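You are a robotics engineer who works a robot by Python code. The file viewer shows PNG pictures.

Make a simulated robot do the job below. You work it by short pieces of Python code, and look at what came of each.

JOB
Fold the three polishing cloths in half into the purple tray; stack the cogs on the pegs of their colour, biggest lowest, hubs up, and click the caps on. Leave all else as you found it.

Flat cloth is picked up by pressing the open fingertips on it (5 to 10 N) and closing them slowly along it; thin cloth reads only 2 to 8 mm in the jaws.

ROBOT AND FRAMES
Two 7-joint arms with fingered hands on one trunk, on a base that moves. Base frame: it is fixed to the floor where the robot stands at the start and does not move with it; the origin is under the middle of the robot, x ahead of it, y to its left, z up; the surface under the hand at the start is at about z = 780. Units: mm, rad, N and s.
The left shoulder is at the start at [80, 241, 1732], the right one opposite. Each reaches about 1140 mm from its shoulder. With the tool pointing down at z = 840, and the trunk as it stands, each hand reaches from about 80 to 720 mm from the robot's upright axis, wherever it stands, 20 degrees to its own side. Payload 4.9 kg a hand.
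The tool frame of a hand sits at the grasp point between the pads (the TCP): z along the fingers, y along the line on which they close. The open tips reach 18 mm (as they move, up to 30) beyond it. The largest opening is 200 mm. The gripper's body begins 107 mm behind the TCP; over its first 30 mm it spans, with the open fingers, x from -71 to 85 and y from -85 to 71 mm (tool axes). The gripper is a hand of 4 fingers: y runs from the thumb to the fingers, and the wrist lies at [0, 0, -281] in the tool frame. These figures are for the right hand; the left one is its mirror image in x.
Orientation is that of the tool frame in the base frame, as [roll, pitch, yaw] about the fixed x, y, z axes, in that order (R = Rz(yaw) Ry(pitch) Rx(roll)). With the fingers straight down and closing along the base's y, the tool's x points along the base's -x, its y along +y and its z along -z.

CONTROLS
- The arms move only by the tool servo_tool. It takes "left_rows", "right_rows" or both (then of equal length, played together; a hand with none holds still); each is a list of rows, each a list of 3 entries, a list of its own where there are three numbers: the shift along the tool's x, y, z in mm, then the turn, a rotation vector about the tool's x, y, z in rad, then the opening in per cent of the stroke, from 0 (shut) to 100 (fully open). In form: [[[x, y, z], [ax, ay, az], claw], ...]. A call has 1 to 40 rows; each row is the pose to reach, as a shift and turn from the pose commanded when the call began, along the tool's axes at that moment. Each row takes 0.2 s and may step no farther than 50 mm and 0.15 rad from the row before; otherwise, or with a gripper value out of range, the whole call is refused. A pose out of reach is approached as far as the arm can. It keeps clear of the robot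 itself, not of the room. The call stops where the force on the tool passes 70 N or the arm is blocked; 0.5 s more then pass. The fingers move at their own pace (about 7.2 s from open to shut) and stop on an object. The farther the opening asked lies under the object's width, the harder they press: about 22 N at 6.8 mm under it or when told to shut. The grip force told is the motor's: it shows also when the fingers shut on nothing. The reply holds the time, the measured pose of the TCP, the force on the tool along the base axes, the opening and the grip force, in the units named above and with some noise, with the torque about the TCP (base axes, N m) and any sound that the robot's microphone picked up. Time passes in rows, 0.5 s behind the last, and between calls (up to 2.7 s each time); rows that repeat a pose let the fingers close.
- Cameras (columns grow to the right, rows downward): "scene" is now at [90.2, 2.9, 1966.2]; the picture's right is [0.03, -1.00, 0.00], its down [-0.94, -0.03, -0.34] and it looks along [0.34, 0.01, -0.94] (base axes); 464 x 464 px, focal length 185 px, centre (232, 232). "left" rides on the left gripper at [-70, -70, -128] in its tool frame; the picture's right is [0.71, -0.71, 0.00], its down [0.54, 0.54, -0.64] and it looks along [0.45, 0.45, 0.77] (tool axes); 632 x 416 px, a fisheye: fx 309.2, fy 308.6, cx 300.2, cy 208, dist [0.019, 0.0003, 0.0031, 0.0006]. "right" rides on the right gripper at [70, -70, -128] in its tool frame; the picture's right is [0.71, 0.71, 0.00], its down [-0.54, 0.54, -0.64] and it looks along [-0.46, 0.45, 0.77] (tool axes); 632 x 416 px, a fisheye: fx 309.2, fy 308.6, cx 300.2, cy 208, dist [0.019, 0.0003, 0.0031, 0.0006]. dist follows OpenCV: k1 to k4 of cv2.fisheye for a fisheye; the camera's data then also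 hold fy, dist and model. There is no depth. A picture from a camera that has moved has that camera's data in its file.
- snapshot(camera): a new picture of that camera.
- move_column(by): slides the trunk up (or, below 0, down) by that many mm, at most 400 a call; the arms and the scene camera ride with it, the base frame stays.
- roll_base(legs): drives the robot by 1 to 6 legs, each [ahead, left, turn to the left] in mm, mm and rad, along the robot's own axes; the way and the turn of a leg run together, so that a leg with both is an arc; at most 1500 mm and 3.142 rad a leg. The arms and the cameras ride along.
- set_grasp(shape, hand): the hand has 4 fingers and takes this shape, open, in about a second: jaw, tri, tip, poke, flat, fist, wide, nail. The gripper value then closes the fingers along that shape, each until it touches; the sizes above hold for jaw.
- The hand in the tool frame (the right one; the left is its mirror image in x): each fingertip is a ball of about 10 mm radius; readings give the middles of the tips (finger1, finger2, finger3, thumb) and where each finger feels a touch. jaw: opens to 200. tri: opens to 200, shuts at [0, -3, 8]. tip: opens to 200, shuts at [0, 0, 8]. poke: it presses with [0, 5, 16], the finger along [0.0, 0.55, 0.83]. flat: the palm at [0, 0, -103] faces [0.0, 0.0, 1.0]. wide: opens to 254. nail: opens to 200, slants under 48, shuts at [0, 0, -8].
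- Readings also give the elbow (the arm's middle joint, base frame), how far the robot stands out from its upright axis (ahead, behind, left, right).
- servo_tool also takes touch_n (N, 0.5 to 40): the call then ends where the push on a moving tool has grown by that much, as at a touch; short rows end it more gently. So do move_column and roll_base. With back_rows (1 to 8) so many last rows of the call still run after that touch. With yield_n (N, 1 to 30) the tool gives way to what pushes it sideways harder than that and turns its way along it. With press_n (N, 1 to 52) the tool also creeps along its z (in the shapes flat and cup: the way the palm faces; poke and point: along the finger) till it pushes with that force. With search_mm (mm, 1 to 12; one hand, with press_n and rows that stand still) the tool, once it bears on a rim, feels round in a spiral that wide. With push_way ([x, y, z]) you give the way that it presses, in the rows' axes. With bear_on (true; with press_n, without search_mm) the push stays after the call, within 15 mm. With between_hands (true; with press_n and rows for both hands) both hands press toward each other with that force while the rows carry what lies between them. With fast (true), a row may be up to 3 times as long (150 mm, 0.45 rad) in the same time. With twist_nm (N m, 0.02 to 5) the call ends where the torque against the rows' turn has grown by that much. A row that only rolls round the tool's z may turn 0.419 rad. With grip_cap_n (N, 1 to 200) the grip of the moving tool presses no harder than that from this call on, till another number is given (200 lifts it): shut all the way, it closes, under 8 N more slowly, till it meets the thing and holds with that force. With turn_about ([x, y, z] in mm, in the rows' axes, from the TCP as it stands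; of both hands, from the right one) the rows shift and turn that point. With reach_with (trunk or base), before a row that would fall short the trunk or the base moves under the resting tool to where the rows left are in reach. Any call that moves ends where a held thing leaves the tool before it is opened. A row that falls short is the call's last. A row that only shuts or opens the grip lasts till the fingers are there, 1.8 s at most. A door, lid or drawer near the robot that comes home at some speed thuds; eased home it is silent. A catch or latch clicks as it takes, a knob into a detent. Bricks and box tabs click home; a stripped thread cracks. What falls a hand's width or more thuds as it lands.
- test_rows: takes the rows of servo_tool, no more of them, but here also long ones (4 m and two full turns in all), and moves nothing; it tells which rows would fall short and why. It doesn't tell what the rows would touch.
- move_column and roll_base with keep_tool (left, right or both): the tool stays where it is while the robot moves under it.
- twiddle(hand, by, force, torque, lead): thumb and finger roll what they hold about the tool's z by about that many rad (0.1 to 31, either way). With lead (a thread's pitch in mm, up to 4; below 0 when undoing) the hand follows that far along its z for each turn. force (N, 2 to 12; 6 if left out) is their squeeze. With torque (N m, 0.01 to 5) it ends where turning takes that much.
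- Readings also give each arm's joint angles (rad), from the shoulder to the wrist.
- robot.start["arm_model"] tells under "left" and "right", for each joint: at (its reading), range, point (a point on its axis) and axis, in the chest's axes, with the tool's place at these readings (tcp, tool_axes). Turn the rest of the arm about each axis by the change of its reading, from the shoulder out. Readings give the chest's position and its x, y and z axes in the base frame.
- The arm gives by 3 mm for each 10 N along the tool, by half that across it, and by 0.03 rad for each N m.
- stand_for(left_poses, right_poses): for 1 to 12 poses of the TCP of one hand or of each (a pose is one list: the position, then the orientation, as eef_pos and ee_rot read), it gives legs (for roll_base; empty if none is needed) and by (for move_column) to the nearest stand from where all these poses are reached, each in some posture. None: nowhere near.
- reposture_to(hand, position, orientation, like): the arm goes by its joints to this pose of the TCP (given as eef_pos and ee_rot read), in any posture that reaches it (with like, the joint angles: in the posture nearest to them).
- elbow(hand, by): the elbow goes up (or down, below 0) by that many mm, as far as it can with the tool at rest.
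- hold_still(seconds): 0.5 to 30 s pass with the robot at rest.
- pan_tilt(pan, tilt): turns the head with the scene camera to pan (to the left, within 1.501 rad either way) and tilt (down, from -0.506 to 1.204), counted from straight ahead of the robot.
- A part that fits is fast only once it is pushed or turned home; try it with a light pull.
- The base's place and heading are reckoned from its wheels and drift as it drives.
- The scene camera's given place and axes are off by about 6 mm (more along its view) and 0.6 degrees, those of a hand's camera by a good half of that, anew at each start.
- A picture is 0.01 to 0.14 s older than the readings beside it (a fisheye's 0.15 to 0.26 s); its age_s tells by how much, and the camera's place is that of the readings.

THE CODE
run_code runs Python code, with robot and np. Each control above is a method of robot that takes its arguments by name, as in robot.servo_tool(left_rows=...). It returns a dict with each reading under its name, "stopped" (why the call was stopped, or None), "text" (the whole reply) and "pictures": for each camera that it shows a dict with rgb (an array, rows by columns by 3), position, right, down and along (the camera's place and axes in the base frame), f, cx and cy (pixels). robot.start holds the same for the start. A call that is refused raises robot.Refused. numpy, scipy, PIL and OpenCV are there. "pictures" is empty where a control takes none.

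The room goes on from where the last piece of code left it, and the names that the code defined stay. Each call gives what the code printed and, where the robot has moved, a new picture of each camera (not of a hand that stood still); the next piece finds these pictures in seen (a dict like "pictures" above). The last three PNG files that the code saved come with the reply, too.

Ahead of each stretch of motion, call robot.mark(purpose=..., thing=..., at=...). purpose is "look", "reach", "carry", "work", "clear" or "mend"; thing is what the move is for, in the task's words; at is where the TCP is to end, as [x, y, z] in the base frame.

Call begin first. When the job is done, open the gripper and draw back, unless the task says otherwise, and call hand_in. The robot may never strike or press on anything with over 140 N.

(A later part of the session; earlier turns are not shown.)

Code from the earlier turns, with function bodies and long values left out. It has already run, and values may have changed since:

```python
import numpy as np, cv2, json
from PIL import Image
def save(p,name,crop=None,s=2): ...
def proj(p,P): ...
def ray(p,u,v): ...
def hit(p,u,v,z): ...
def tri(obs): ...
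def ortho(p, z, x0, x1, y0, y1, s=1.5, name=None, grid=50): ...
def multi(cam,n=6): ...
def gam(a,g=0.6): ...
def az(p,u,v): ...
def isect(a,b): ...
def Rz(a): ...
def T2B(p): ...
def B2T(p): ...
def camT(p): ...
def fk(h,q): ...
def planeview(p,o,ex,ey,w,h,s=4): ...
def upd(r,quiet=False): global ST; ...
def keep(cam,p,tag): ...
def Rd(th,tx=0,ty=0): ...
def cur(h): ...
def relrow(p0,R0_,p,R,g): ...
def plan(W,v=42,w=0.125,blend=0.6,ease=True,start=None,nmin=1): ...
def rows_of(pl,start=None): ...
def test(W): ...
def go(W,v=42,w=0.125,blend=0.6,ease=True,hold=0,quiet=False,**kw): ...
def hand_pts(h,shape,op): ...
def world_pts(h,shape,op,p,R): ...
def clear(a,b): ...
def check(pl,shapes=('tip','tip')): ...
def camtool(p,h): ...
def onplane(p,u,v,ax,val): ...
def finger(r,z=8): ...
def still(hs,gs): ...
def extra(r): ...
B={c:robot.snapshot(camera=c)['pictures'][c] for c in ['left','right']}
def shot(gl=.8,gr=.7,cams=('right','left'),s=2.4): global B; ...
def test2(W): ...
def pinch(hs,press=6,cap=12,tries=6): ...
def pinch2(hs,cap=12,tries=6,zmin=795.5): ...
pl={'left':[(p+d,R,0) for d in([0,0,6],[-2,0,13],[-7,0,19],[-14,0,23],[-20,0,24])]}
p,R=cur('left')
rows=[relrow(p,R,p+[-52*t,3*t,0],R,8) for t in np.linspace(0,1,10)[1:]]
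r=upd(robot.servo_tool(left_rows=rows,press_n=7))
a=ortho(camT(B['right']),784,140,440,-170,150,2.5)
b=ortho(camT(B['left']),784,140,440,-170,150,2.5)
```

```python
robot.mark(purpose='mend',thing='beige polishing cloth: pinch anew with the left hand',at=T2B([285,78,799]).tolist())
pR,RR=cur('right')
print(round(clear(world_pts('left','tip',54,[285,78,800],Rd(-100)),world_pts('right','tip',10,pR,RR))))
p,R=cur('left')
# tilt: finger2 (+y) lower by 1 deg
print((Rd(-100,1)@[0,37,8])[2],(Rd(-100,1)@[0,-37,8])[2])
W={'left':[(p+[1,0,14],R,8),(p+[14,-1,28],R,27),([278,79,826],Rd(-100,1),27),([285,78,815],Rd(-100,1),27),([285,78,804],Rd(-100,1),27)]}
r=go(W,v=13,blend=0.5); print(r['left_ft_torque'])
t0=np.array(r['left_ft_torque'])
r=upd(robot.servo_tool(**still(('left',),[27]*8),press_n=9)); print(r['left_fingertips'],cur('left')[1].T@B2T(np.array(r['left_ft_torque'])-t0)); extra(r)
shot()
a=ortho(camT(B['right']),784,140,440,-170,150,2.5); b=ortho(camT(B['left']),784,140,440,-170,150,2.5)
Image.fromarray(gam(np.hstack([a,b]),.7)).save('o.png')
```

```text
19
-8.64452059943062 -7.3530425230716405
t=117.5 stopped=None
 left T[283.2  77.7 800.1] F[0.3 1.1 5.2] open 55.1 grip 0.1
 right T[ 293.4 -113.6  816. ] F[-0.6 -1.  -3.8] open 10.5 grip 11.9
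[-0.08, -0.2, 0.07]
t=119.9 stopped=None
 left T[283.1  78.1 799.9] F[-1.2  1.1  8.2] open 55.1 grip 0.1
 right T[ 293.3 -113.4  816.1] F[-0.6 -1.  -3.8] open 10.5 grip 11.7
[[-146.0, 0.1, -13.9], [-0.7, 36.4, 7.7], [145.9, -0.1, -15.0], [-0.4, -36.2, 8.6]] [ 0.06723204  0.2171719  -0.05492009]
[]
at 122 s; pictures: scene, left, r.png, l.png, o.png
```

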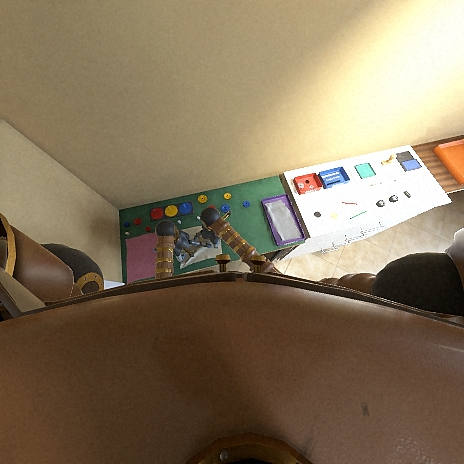

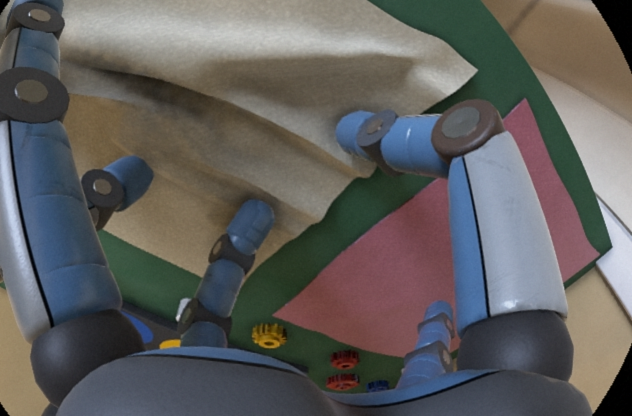

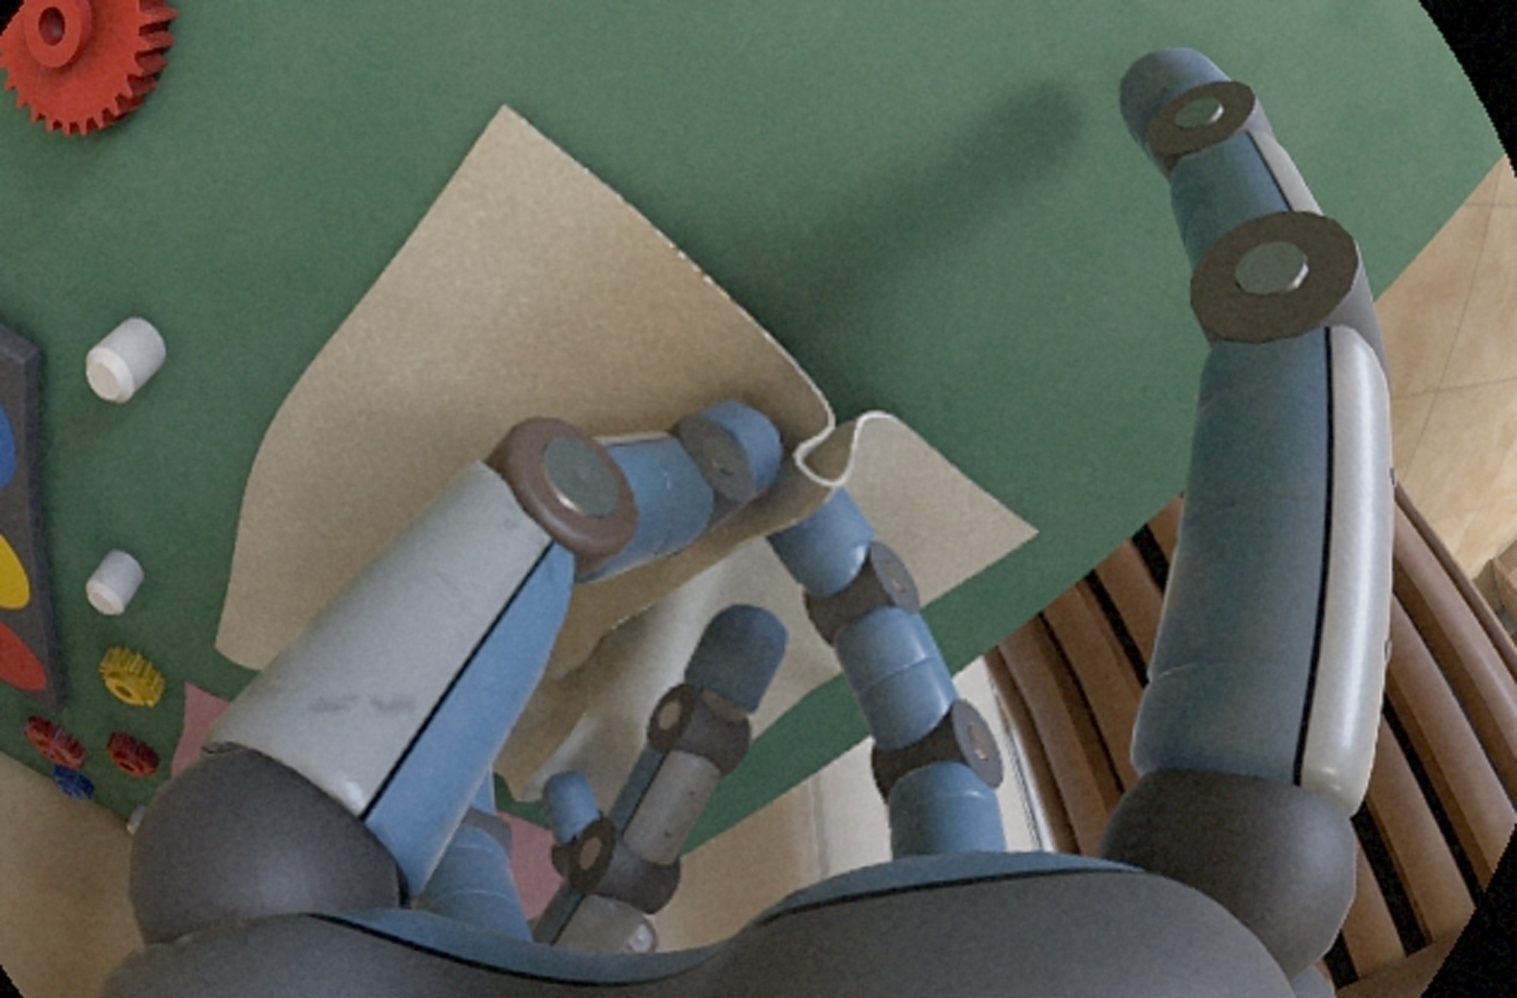

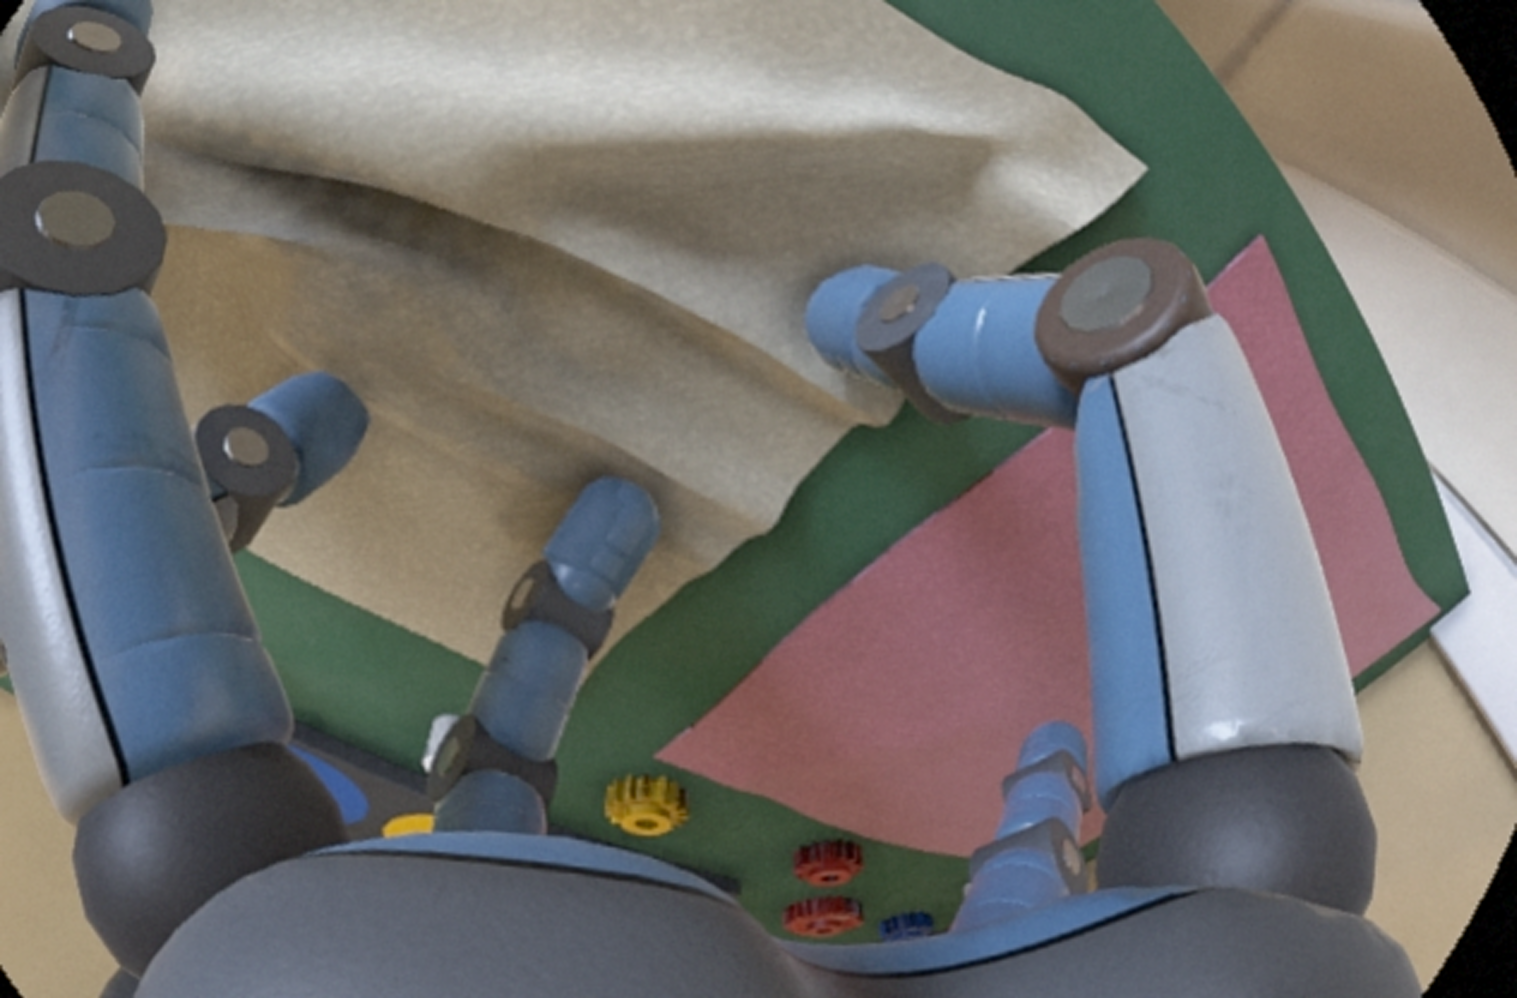

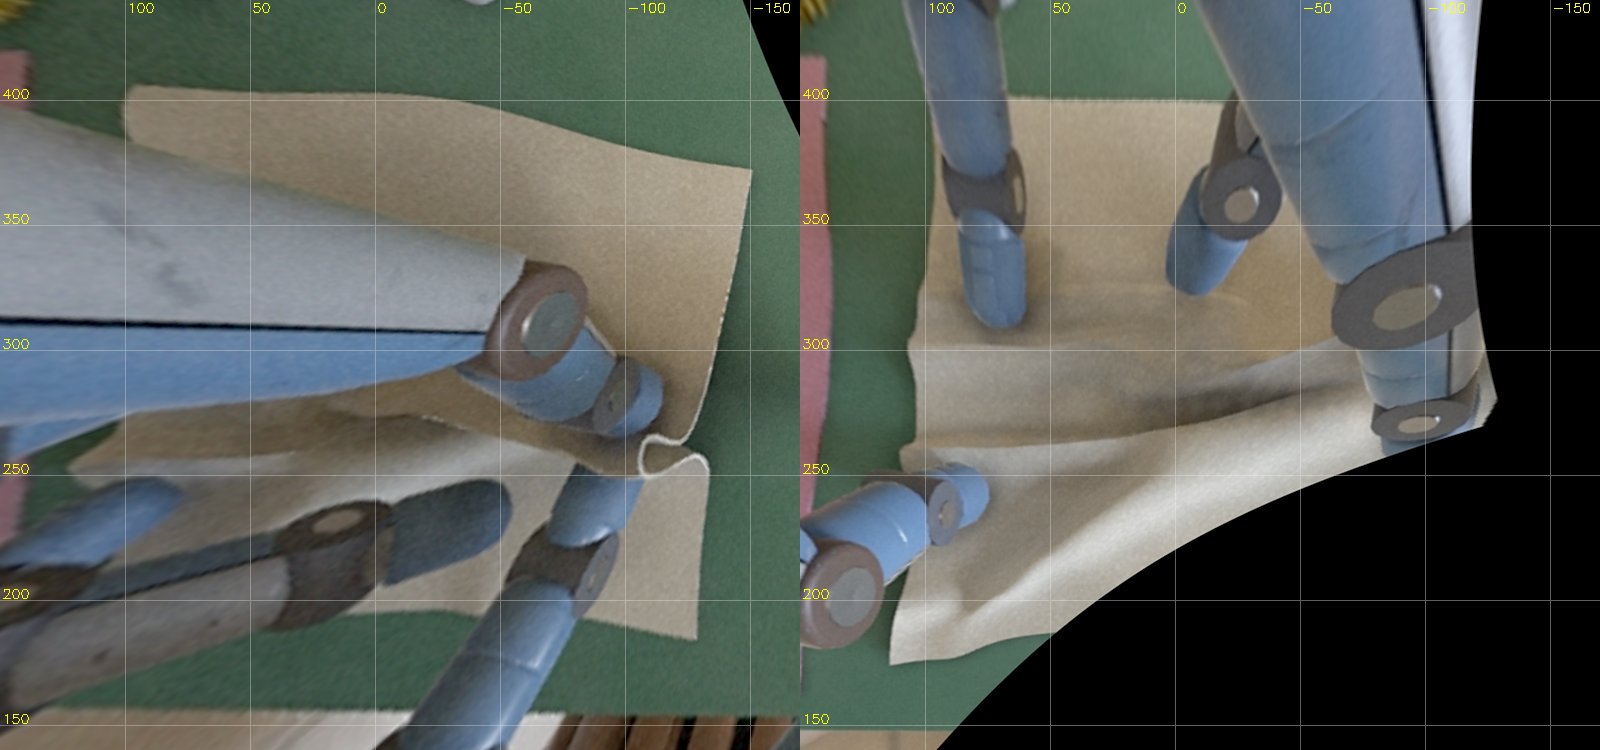

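```python
robot.mark(purpose='work',thing='beige polishing cloth: pinch up its middle line',at=T2B([283,78,796]).tolist())
r=upd(robot.servo_tool(left_rows=[[[0,0,1.5],[0,0,0],0.],[[0,0,3.5],[0,0,0],0.]],grip_cap_n=12)); print(r['left_fingertips'])
save(gam(r['pictures']['left']['rgb'],.8),'l0.png',(120,60,480,320),4)
shot(cams=('left',))
```

```text
t=124.1 stopped=None
 left T[284.   77.4 799.8] F[ 4.  -1.  12.2] open 46.2 grip 12.4
 right T[ 293.  -113.8  816.1] F[-0.8 -1.  -3.7] open 10.5 grip 11.9
[[-146.0, 0.4, -13.4], [0.9, 35.2, 8.6], [145.7, -0.1, -13.3], [0.1, -30.2, 7.7]]
Traceback (most recent call last):
  File "code42", line 4, in <module>
    save(gam(r['pictures']['left']['rgb'],.8),'l0.png',(120,60,480,320),4)
             ~~~~~~~~~~~~~^^^^^^^^
KeyError: 'left'
at 124 s; pictures: scene, left
```

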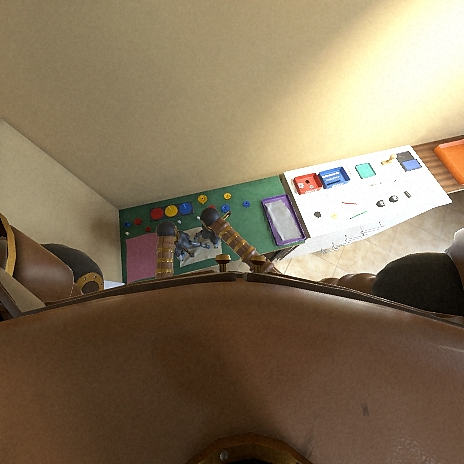

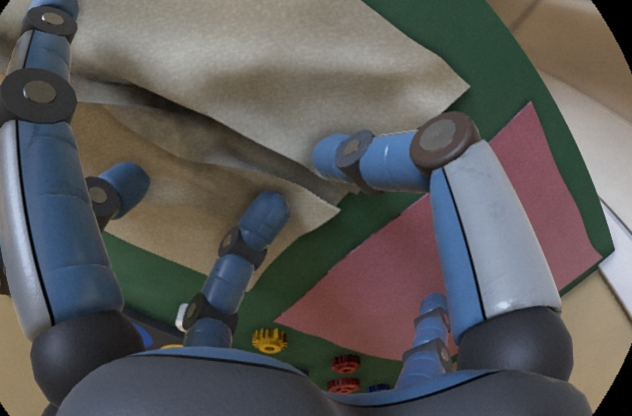

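```python
for i in range(4):
    r=upd(robot.servo_tool(left_rows=[[[0,0,3. if (i and r['stopped']) else 0.],[0,0,0],0.]]*2)); print(r['left_fingertips'])
    if not r['stopped'] and r['left_opening']<20 and r['left_gripper_force']>5: break
shot()
a=ortho(camT(B['right']),784,140,440,-170,150,2.5); b=ortho(camT(B['left']),784,140,440,-170,150,2.5)
Image.fromarray(gam(np.hstack([a,b]),.7)).save('o.png')
```

```text
t=128.4 stopped=None
 left T[282.1  78.6 795.9] F[-2.5  1.3  6.1] open 14.6 grip 12.1
 right T[ 293.3 -113.5  816.1] F[-0.6 -0.  -1.8] open 10.5 grip 12.2
[[-118.1, -0.1, 5.2], [0.5, 6.9, 2.9], [117.7, 0.0, 5.5], [0.4, -7.9, 3.9]]
at 131 s; pictures: scene, left, r.png, l.png, o.png
```

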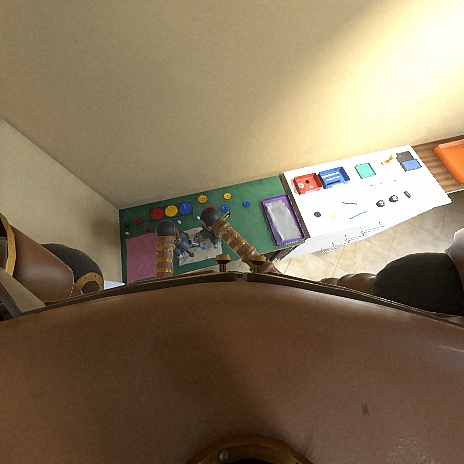

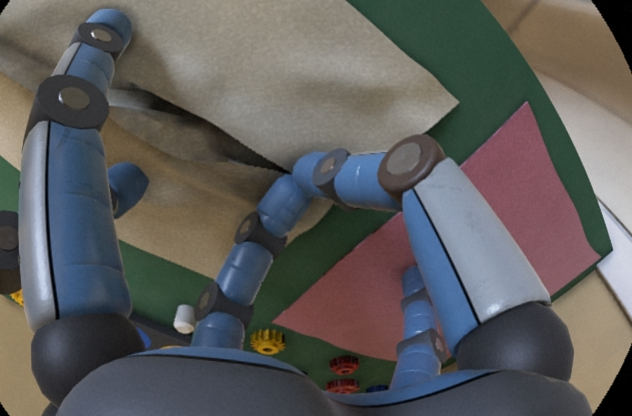

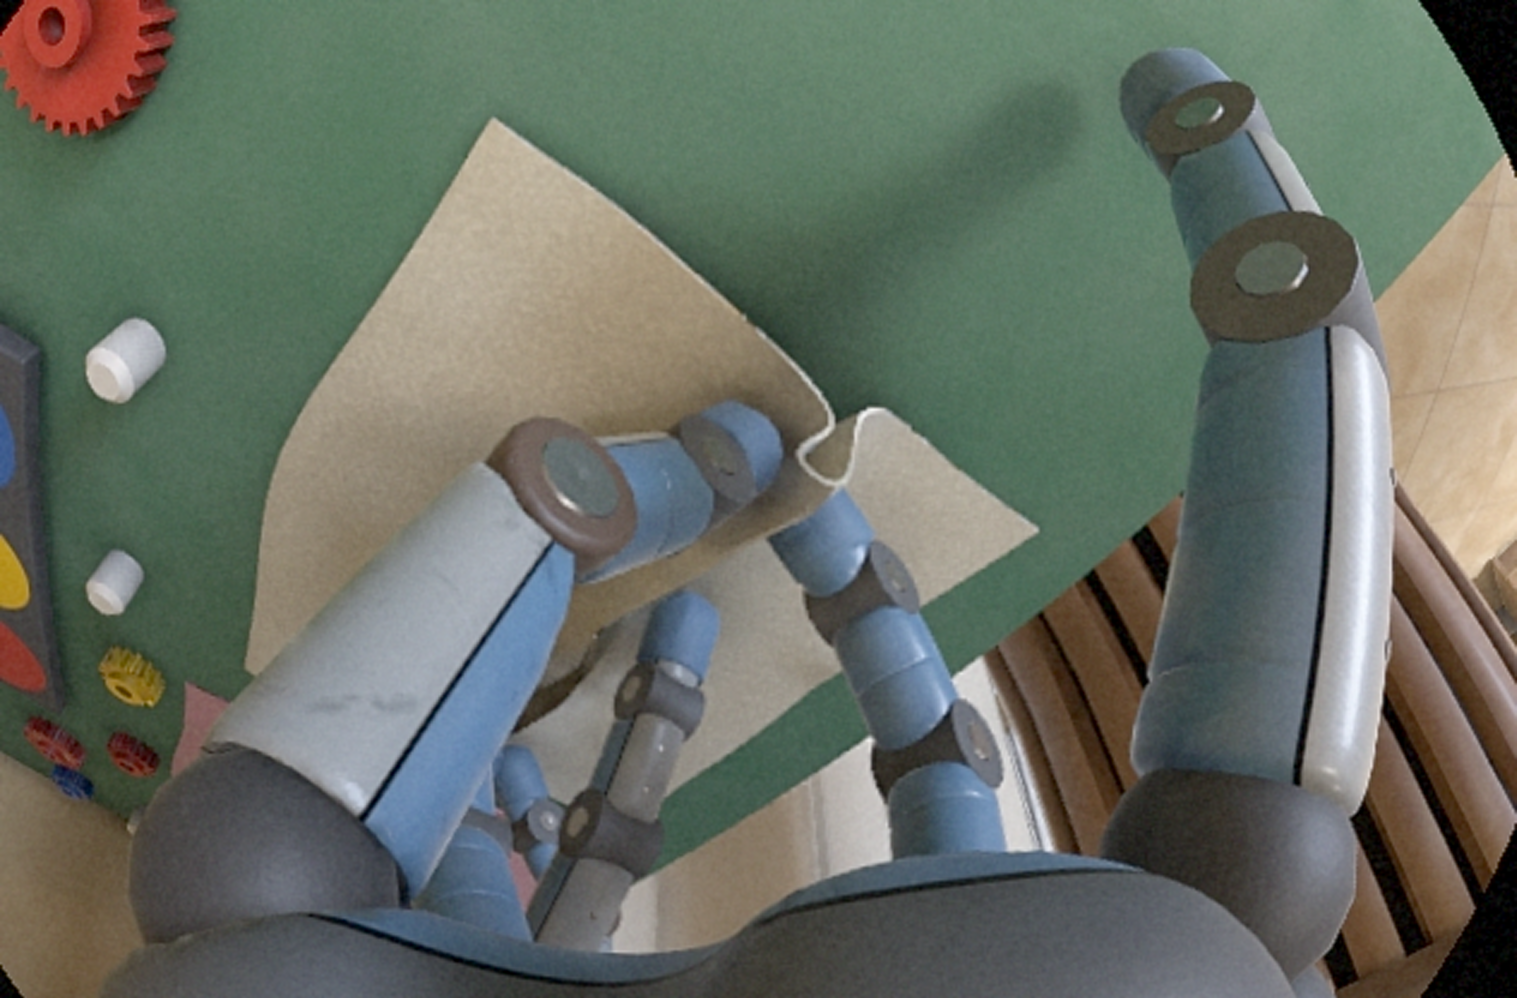

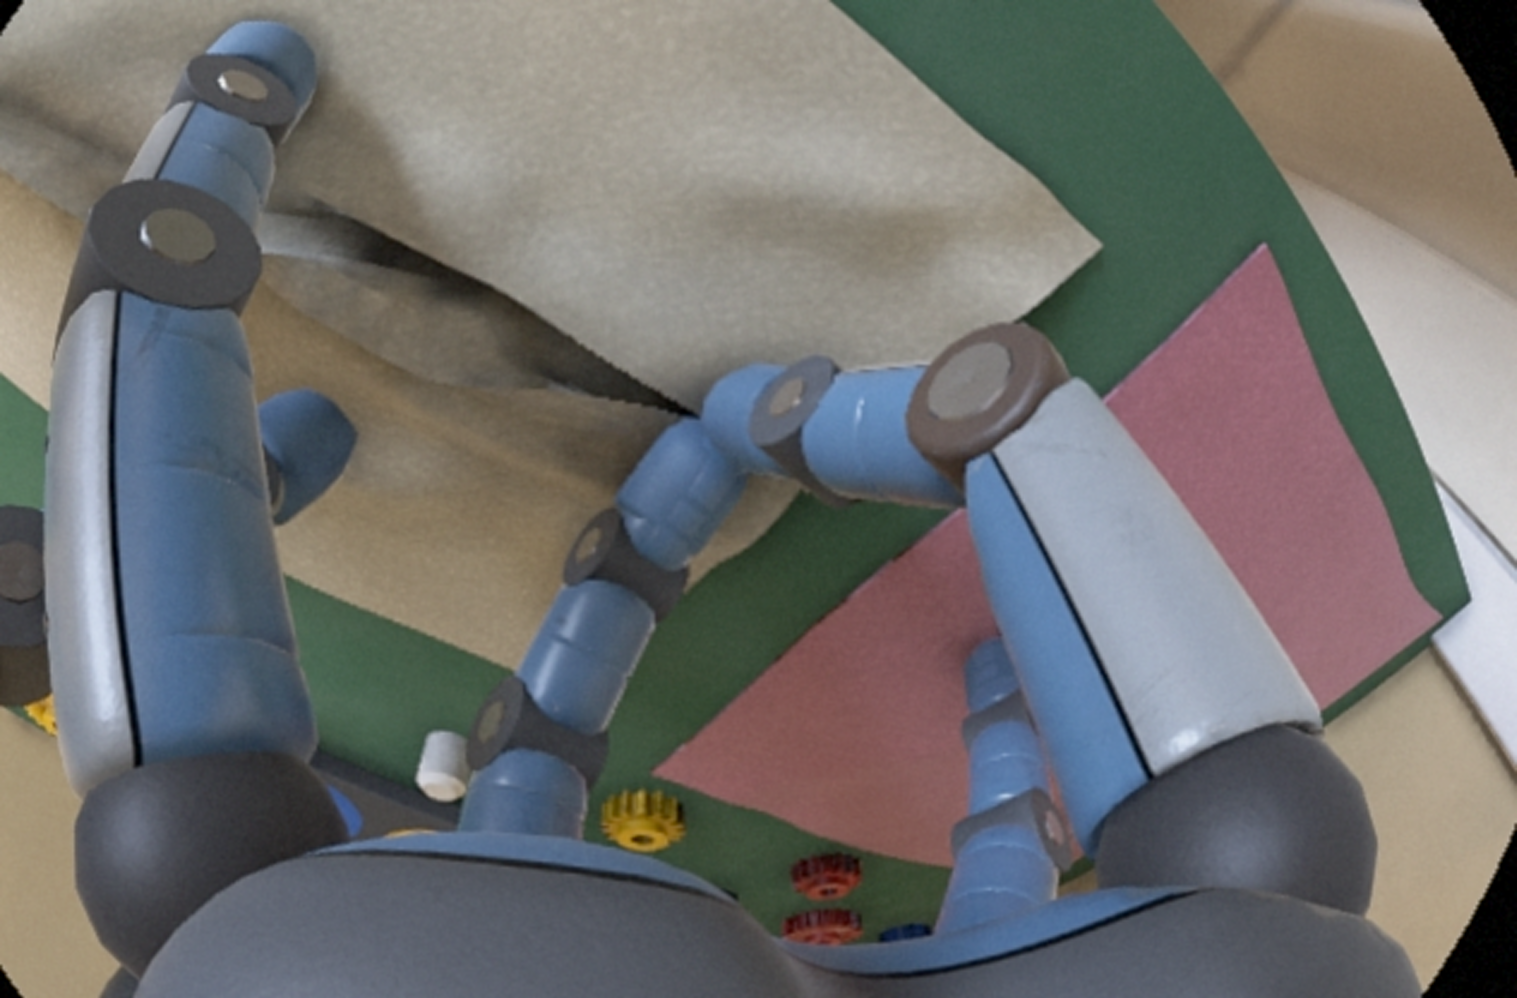

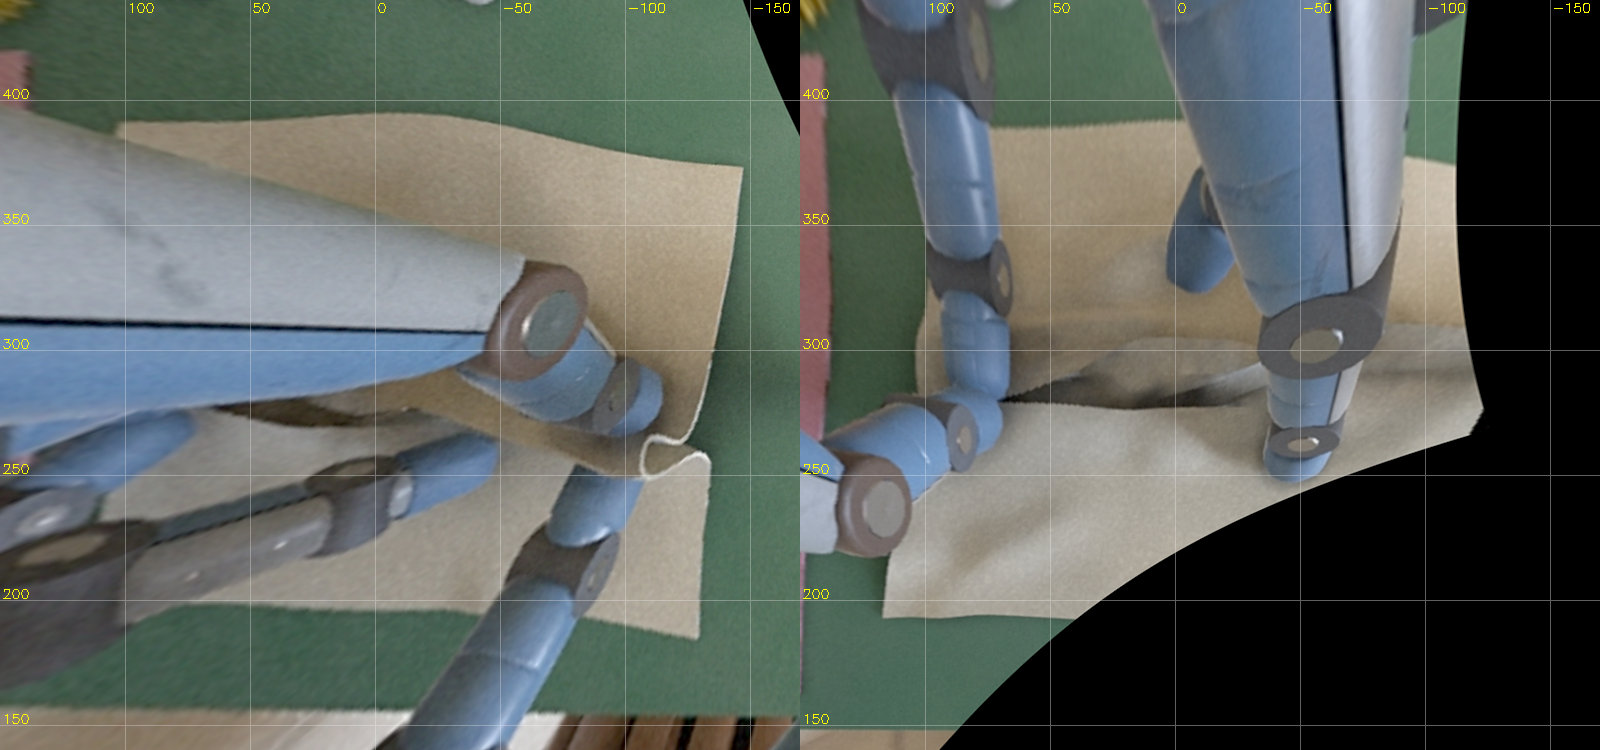

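```python
robot.mark(purpose='mend',thing='beige polishing cloth: raise the middle ridge with the right hand',at=T2B([293,-113,880]).tolist())
pL,RL=cur('left'); pR,RR=cur('right')
for dz in(40,70,100):
    print(dz,[round(clear(world_pts('left','tip',40,[283,v,z],Rd(-104)),world_pts('right','tip',10,pR+[0,0,dz],RR))) for v,z in[(78,830),(78,800),(60,800)]])
W={'left':[(pL+[0,0,12],RL,20),(pL+[0,4,42],Rd(-103),20)],'right':[(pR+[0,0,16],RR,0),(pR+[0,0,66],RR,0)]}
r=go(W,v=9,blend=0.3)
shot()
a=ortho(camT(B['right']),784,140,440,-170,150,2.5); b=ortho(camT(B['left']),784,140,440,-170,150,2.5)
Image.fromarray(gam(np.hstack([a,b]),.7)).save('o.png')
```

```text
40 [18, 17, 4]
70 [17, 3, -10]
100 [3, -4, -17]
t=133.9 stopped=None
 left T[282.   82.9 835.6] F[0.2 0.7 0.5] open 41.1 grip 0.0
 right T[ 293.4 -113.5  881.9] F[ 0.5  0.2 -2. ] open 10.5 grip 12.5
at 136 s; pictures: scene, right, left, r.png, l.png, o.png
```

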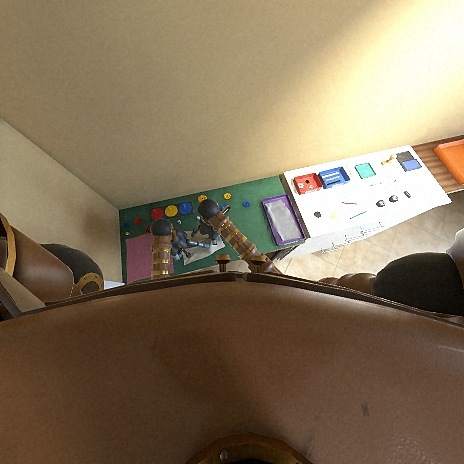

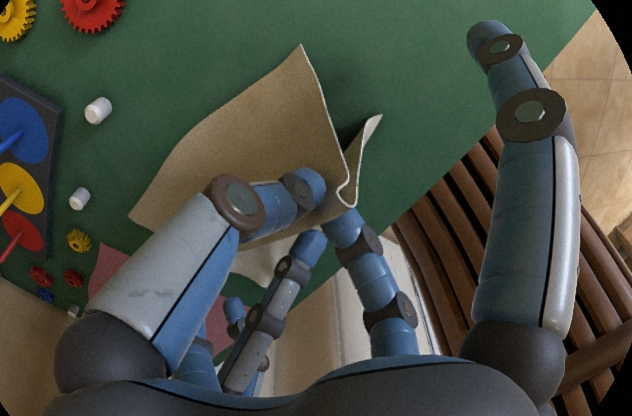

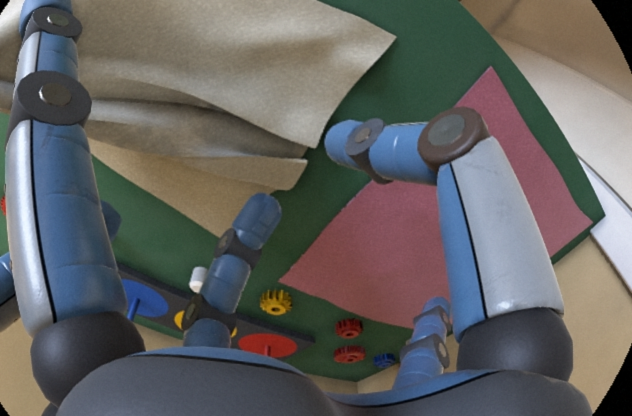

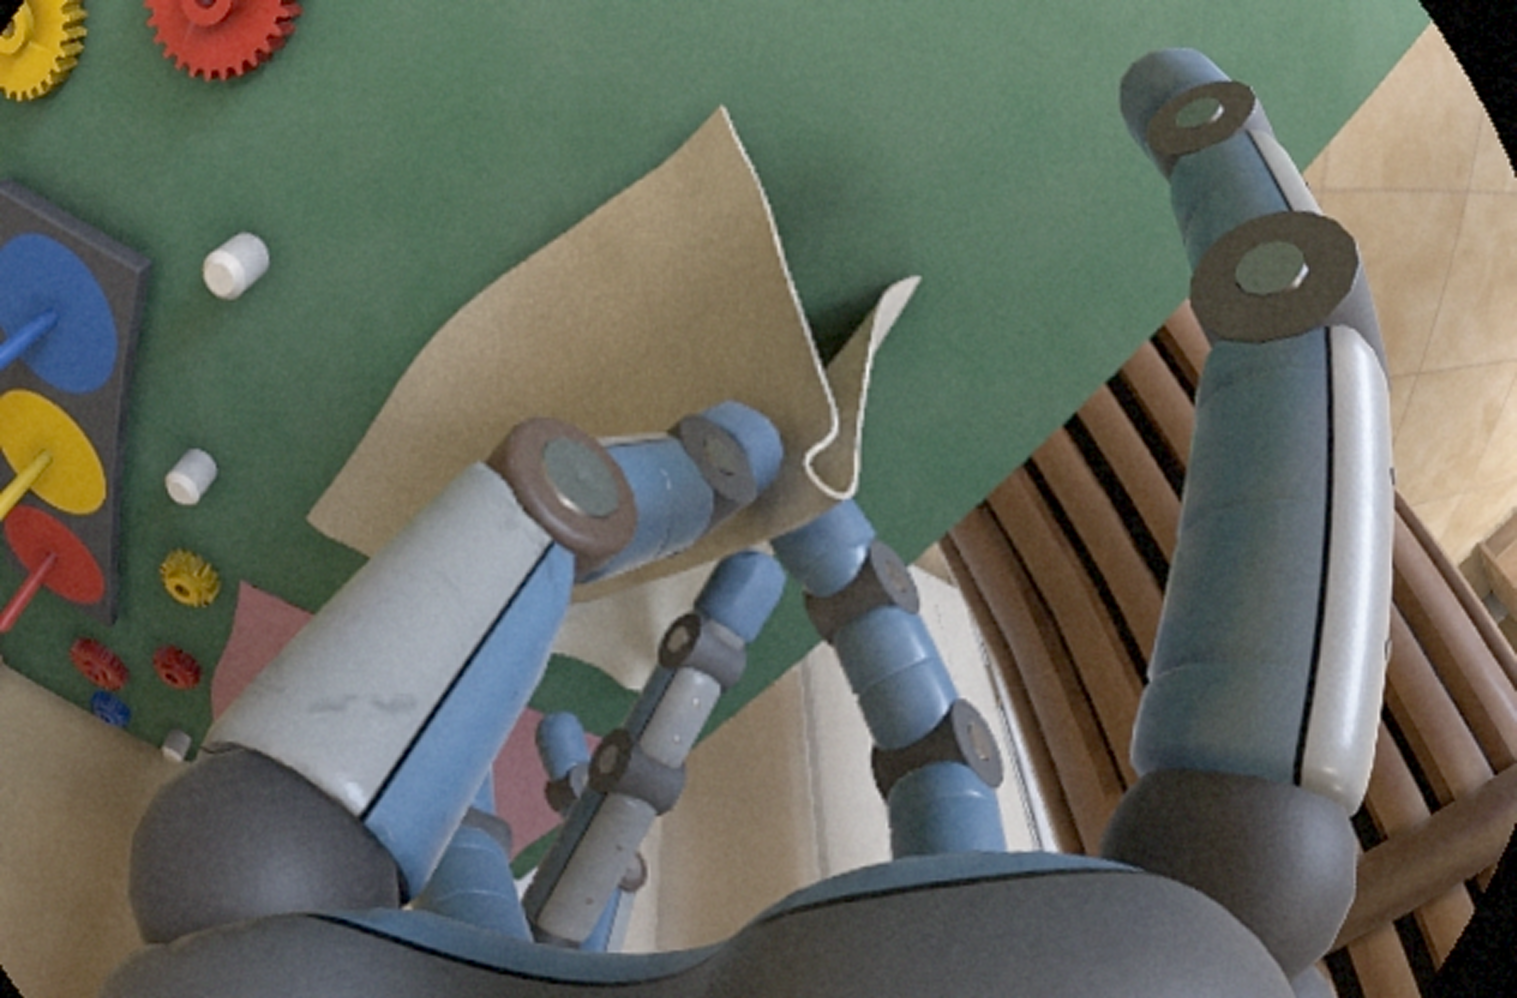

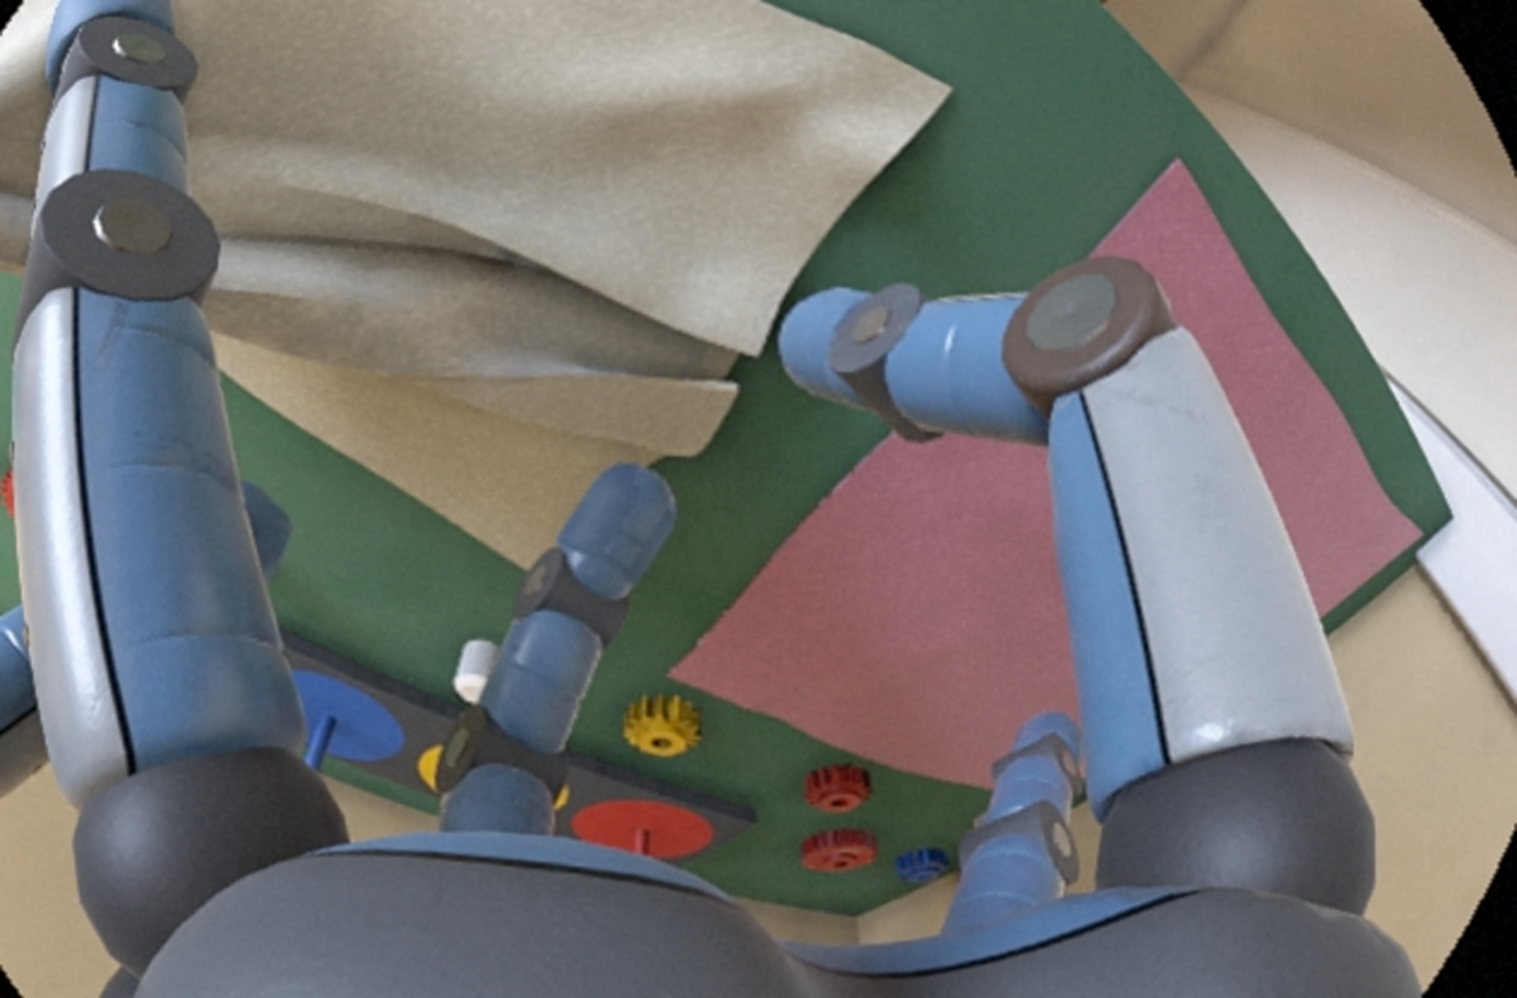

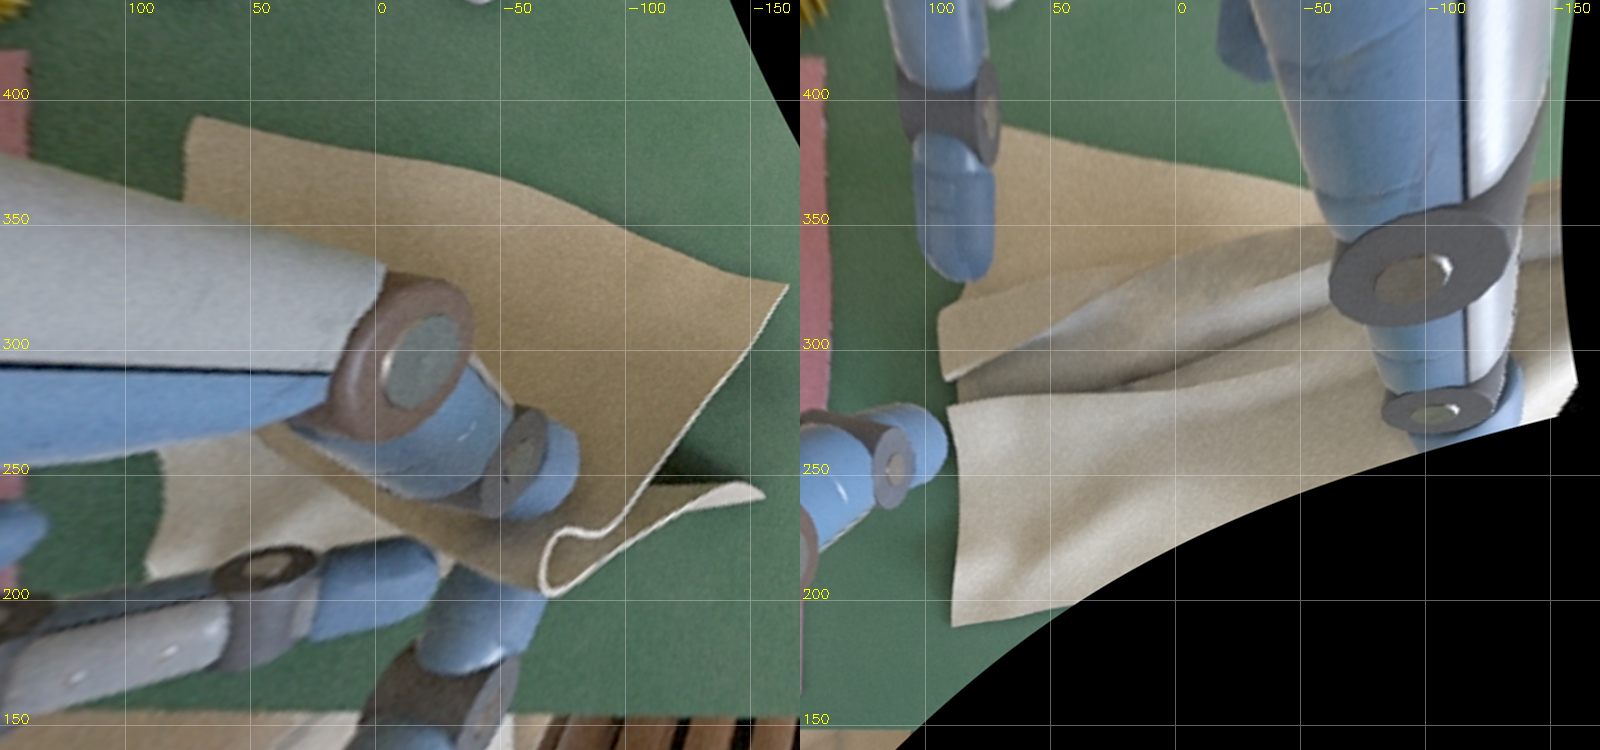

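```python
robot.mark(purpose='mend',thing='beige polishing cloth: wipe the left end flat',at=T2B([165,72,802]).tolist())
pL,RL=cur('left'); pR,RR=cur('right')
Rw=Rd(-100,8); off=Rw@[0,20,8]; print(off)
tgt=np.array([236,68,0])-off*[1,1,0]
W={'left':[([tgt[0]+10,tgt[1]+2,826],Rw,10),([tgt[0],tgt[1],808],Rw,10)],'right':[([287,-124,838],RR,0),([285,-128,818],RR,0)]}
o=check(plan(W,v=12))
r=go(W,v=12,blend=0.4)
r=upd(robot.servo_tool(**still(('left',),[10]*7),press_n=6))
p,R=cur('left')
rows=[relrow(p,R,p+[-58*t,4*t,0],R,10) for t in np.linspace(0,1,11)[1:]]
r=upd(robot.servo_tool(left_rows=rows,press_n=6))
shot()
a=ortho(camT(B['right']),784,110,440,-190,130,2.5); b=ortho(camT(B['left']),784,110,440,-190,130,2.5)
Image.fromarray(gam(np.hstack([a,b]),.7)).save('o.png')
```

```text
[ 18.40800344  -3.24582767 -10.70560657]
rows 8 min hands/far wall/left wall/table [ 19. 258. 185.   4.] [2 0 0 7]
t=139.2 stopped=None
 left T[218.1  70.3 808.2] F[-0.2  0.7  1.4] open 20.4 grip 0.0
 right T[ 285.4 -127.9  817.9] F[-0.2  0.1  0.8] open 10.2 grip 11.4
t=140.9 stopped=None
 left T[218.1  70.4 801.8] F[-0.2  0.7  3.4] open 20.7 grip 0.0
 right T[ 285.2 -128.1  818.3] F[-0.3 -0.   0.9] open 10.2 grip 12.2
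t=143.6 stopped=None
 left T[159.5  74.2 802.8] F[ 1.6 -0.7  1.6] open 21.1 grip 0.1
 right T[ 285.1 -128.1  818.2] F[-0.4  0.1  0.9] open 10.2 grip 12.4
at 146 s; pictures: scene, right, left, r.png, l.png, o.png
```

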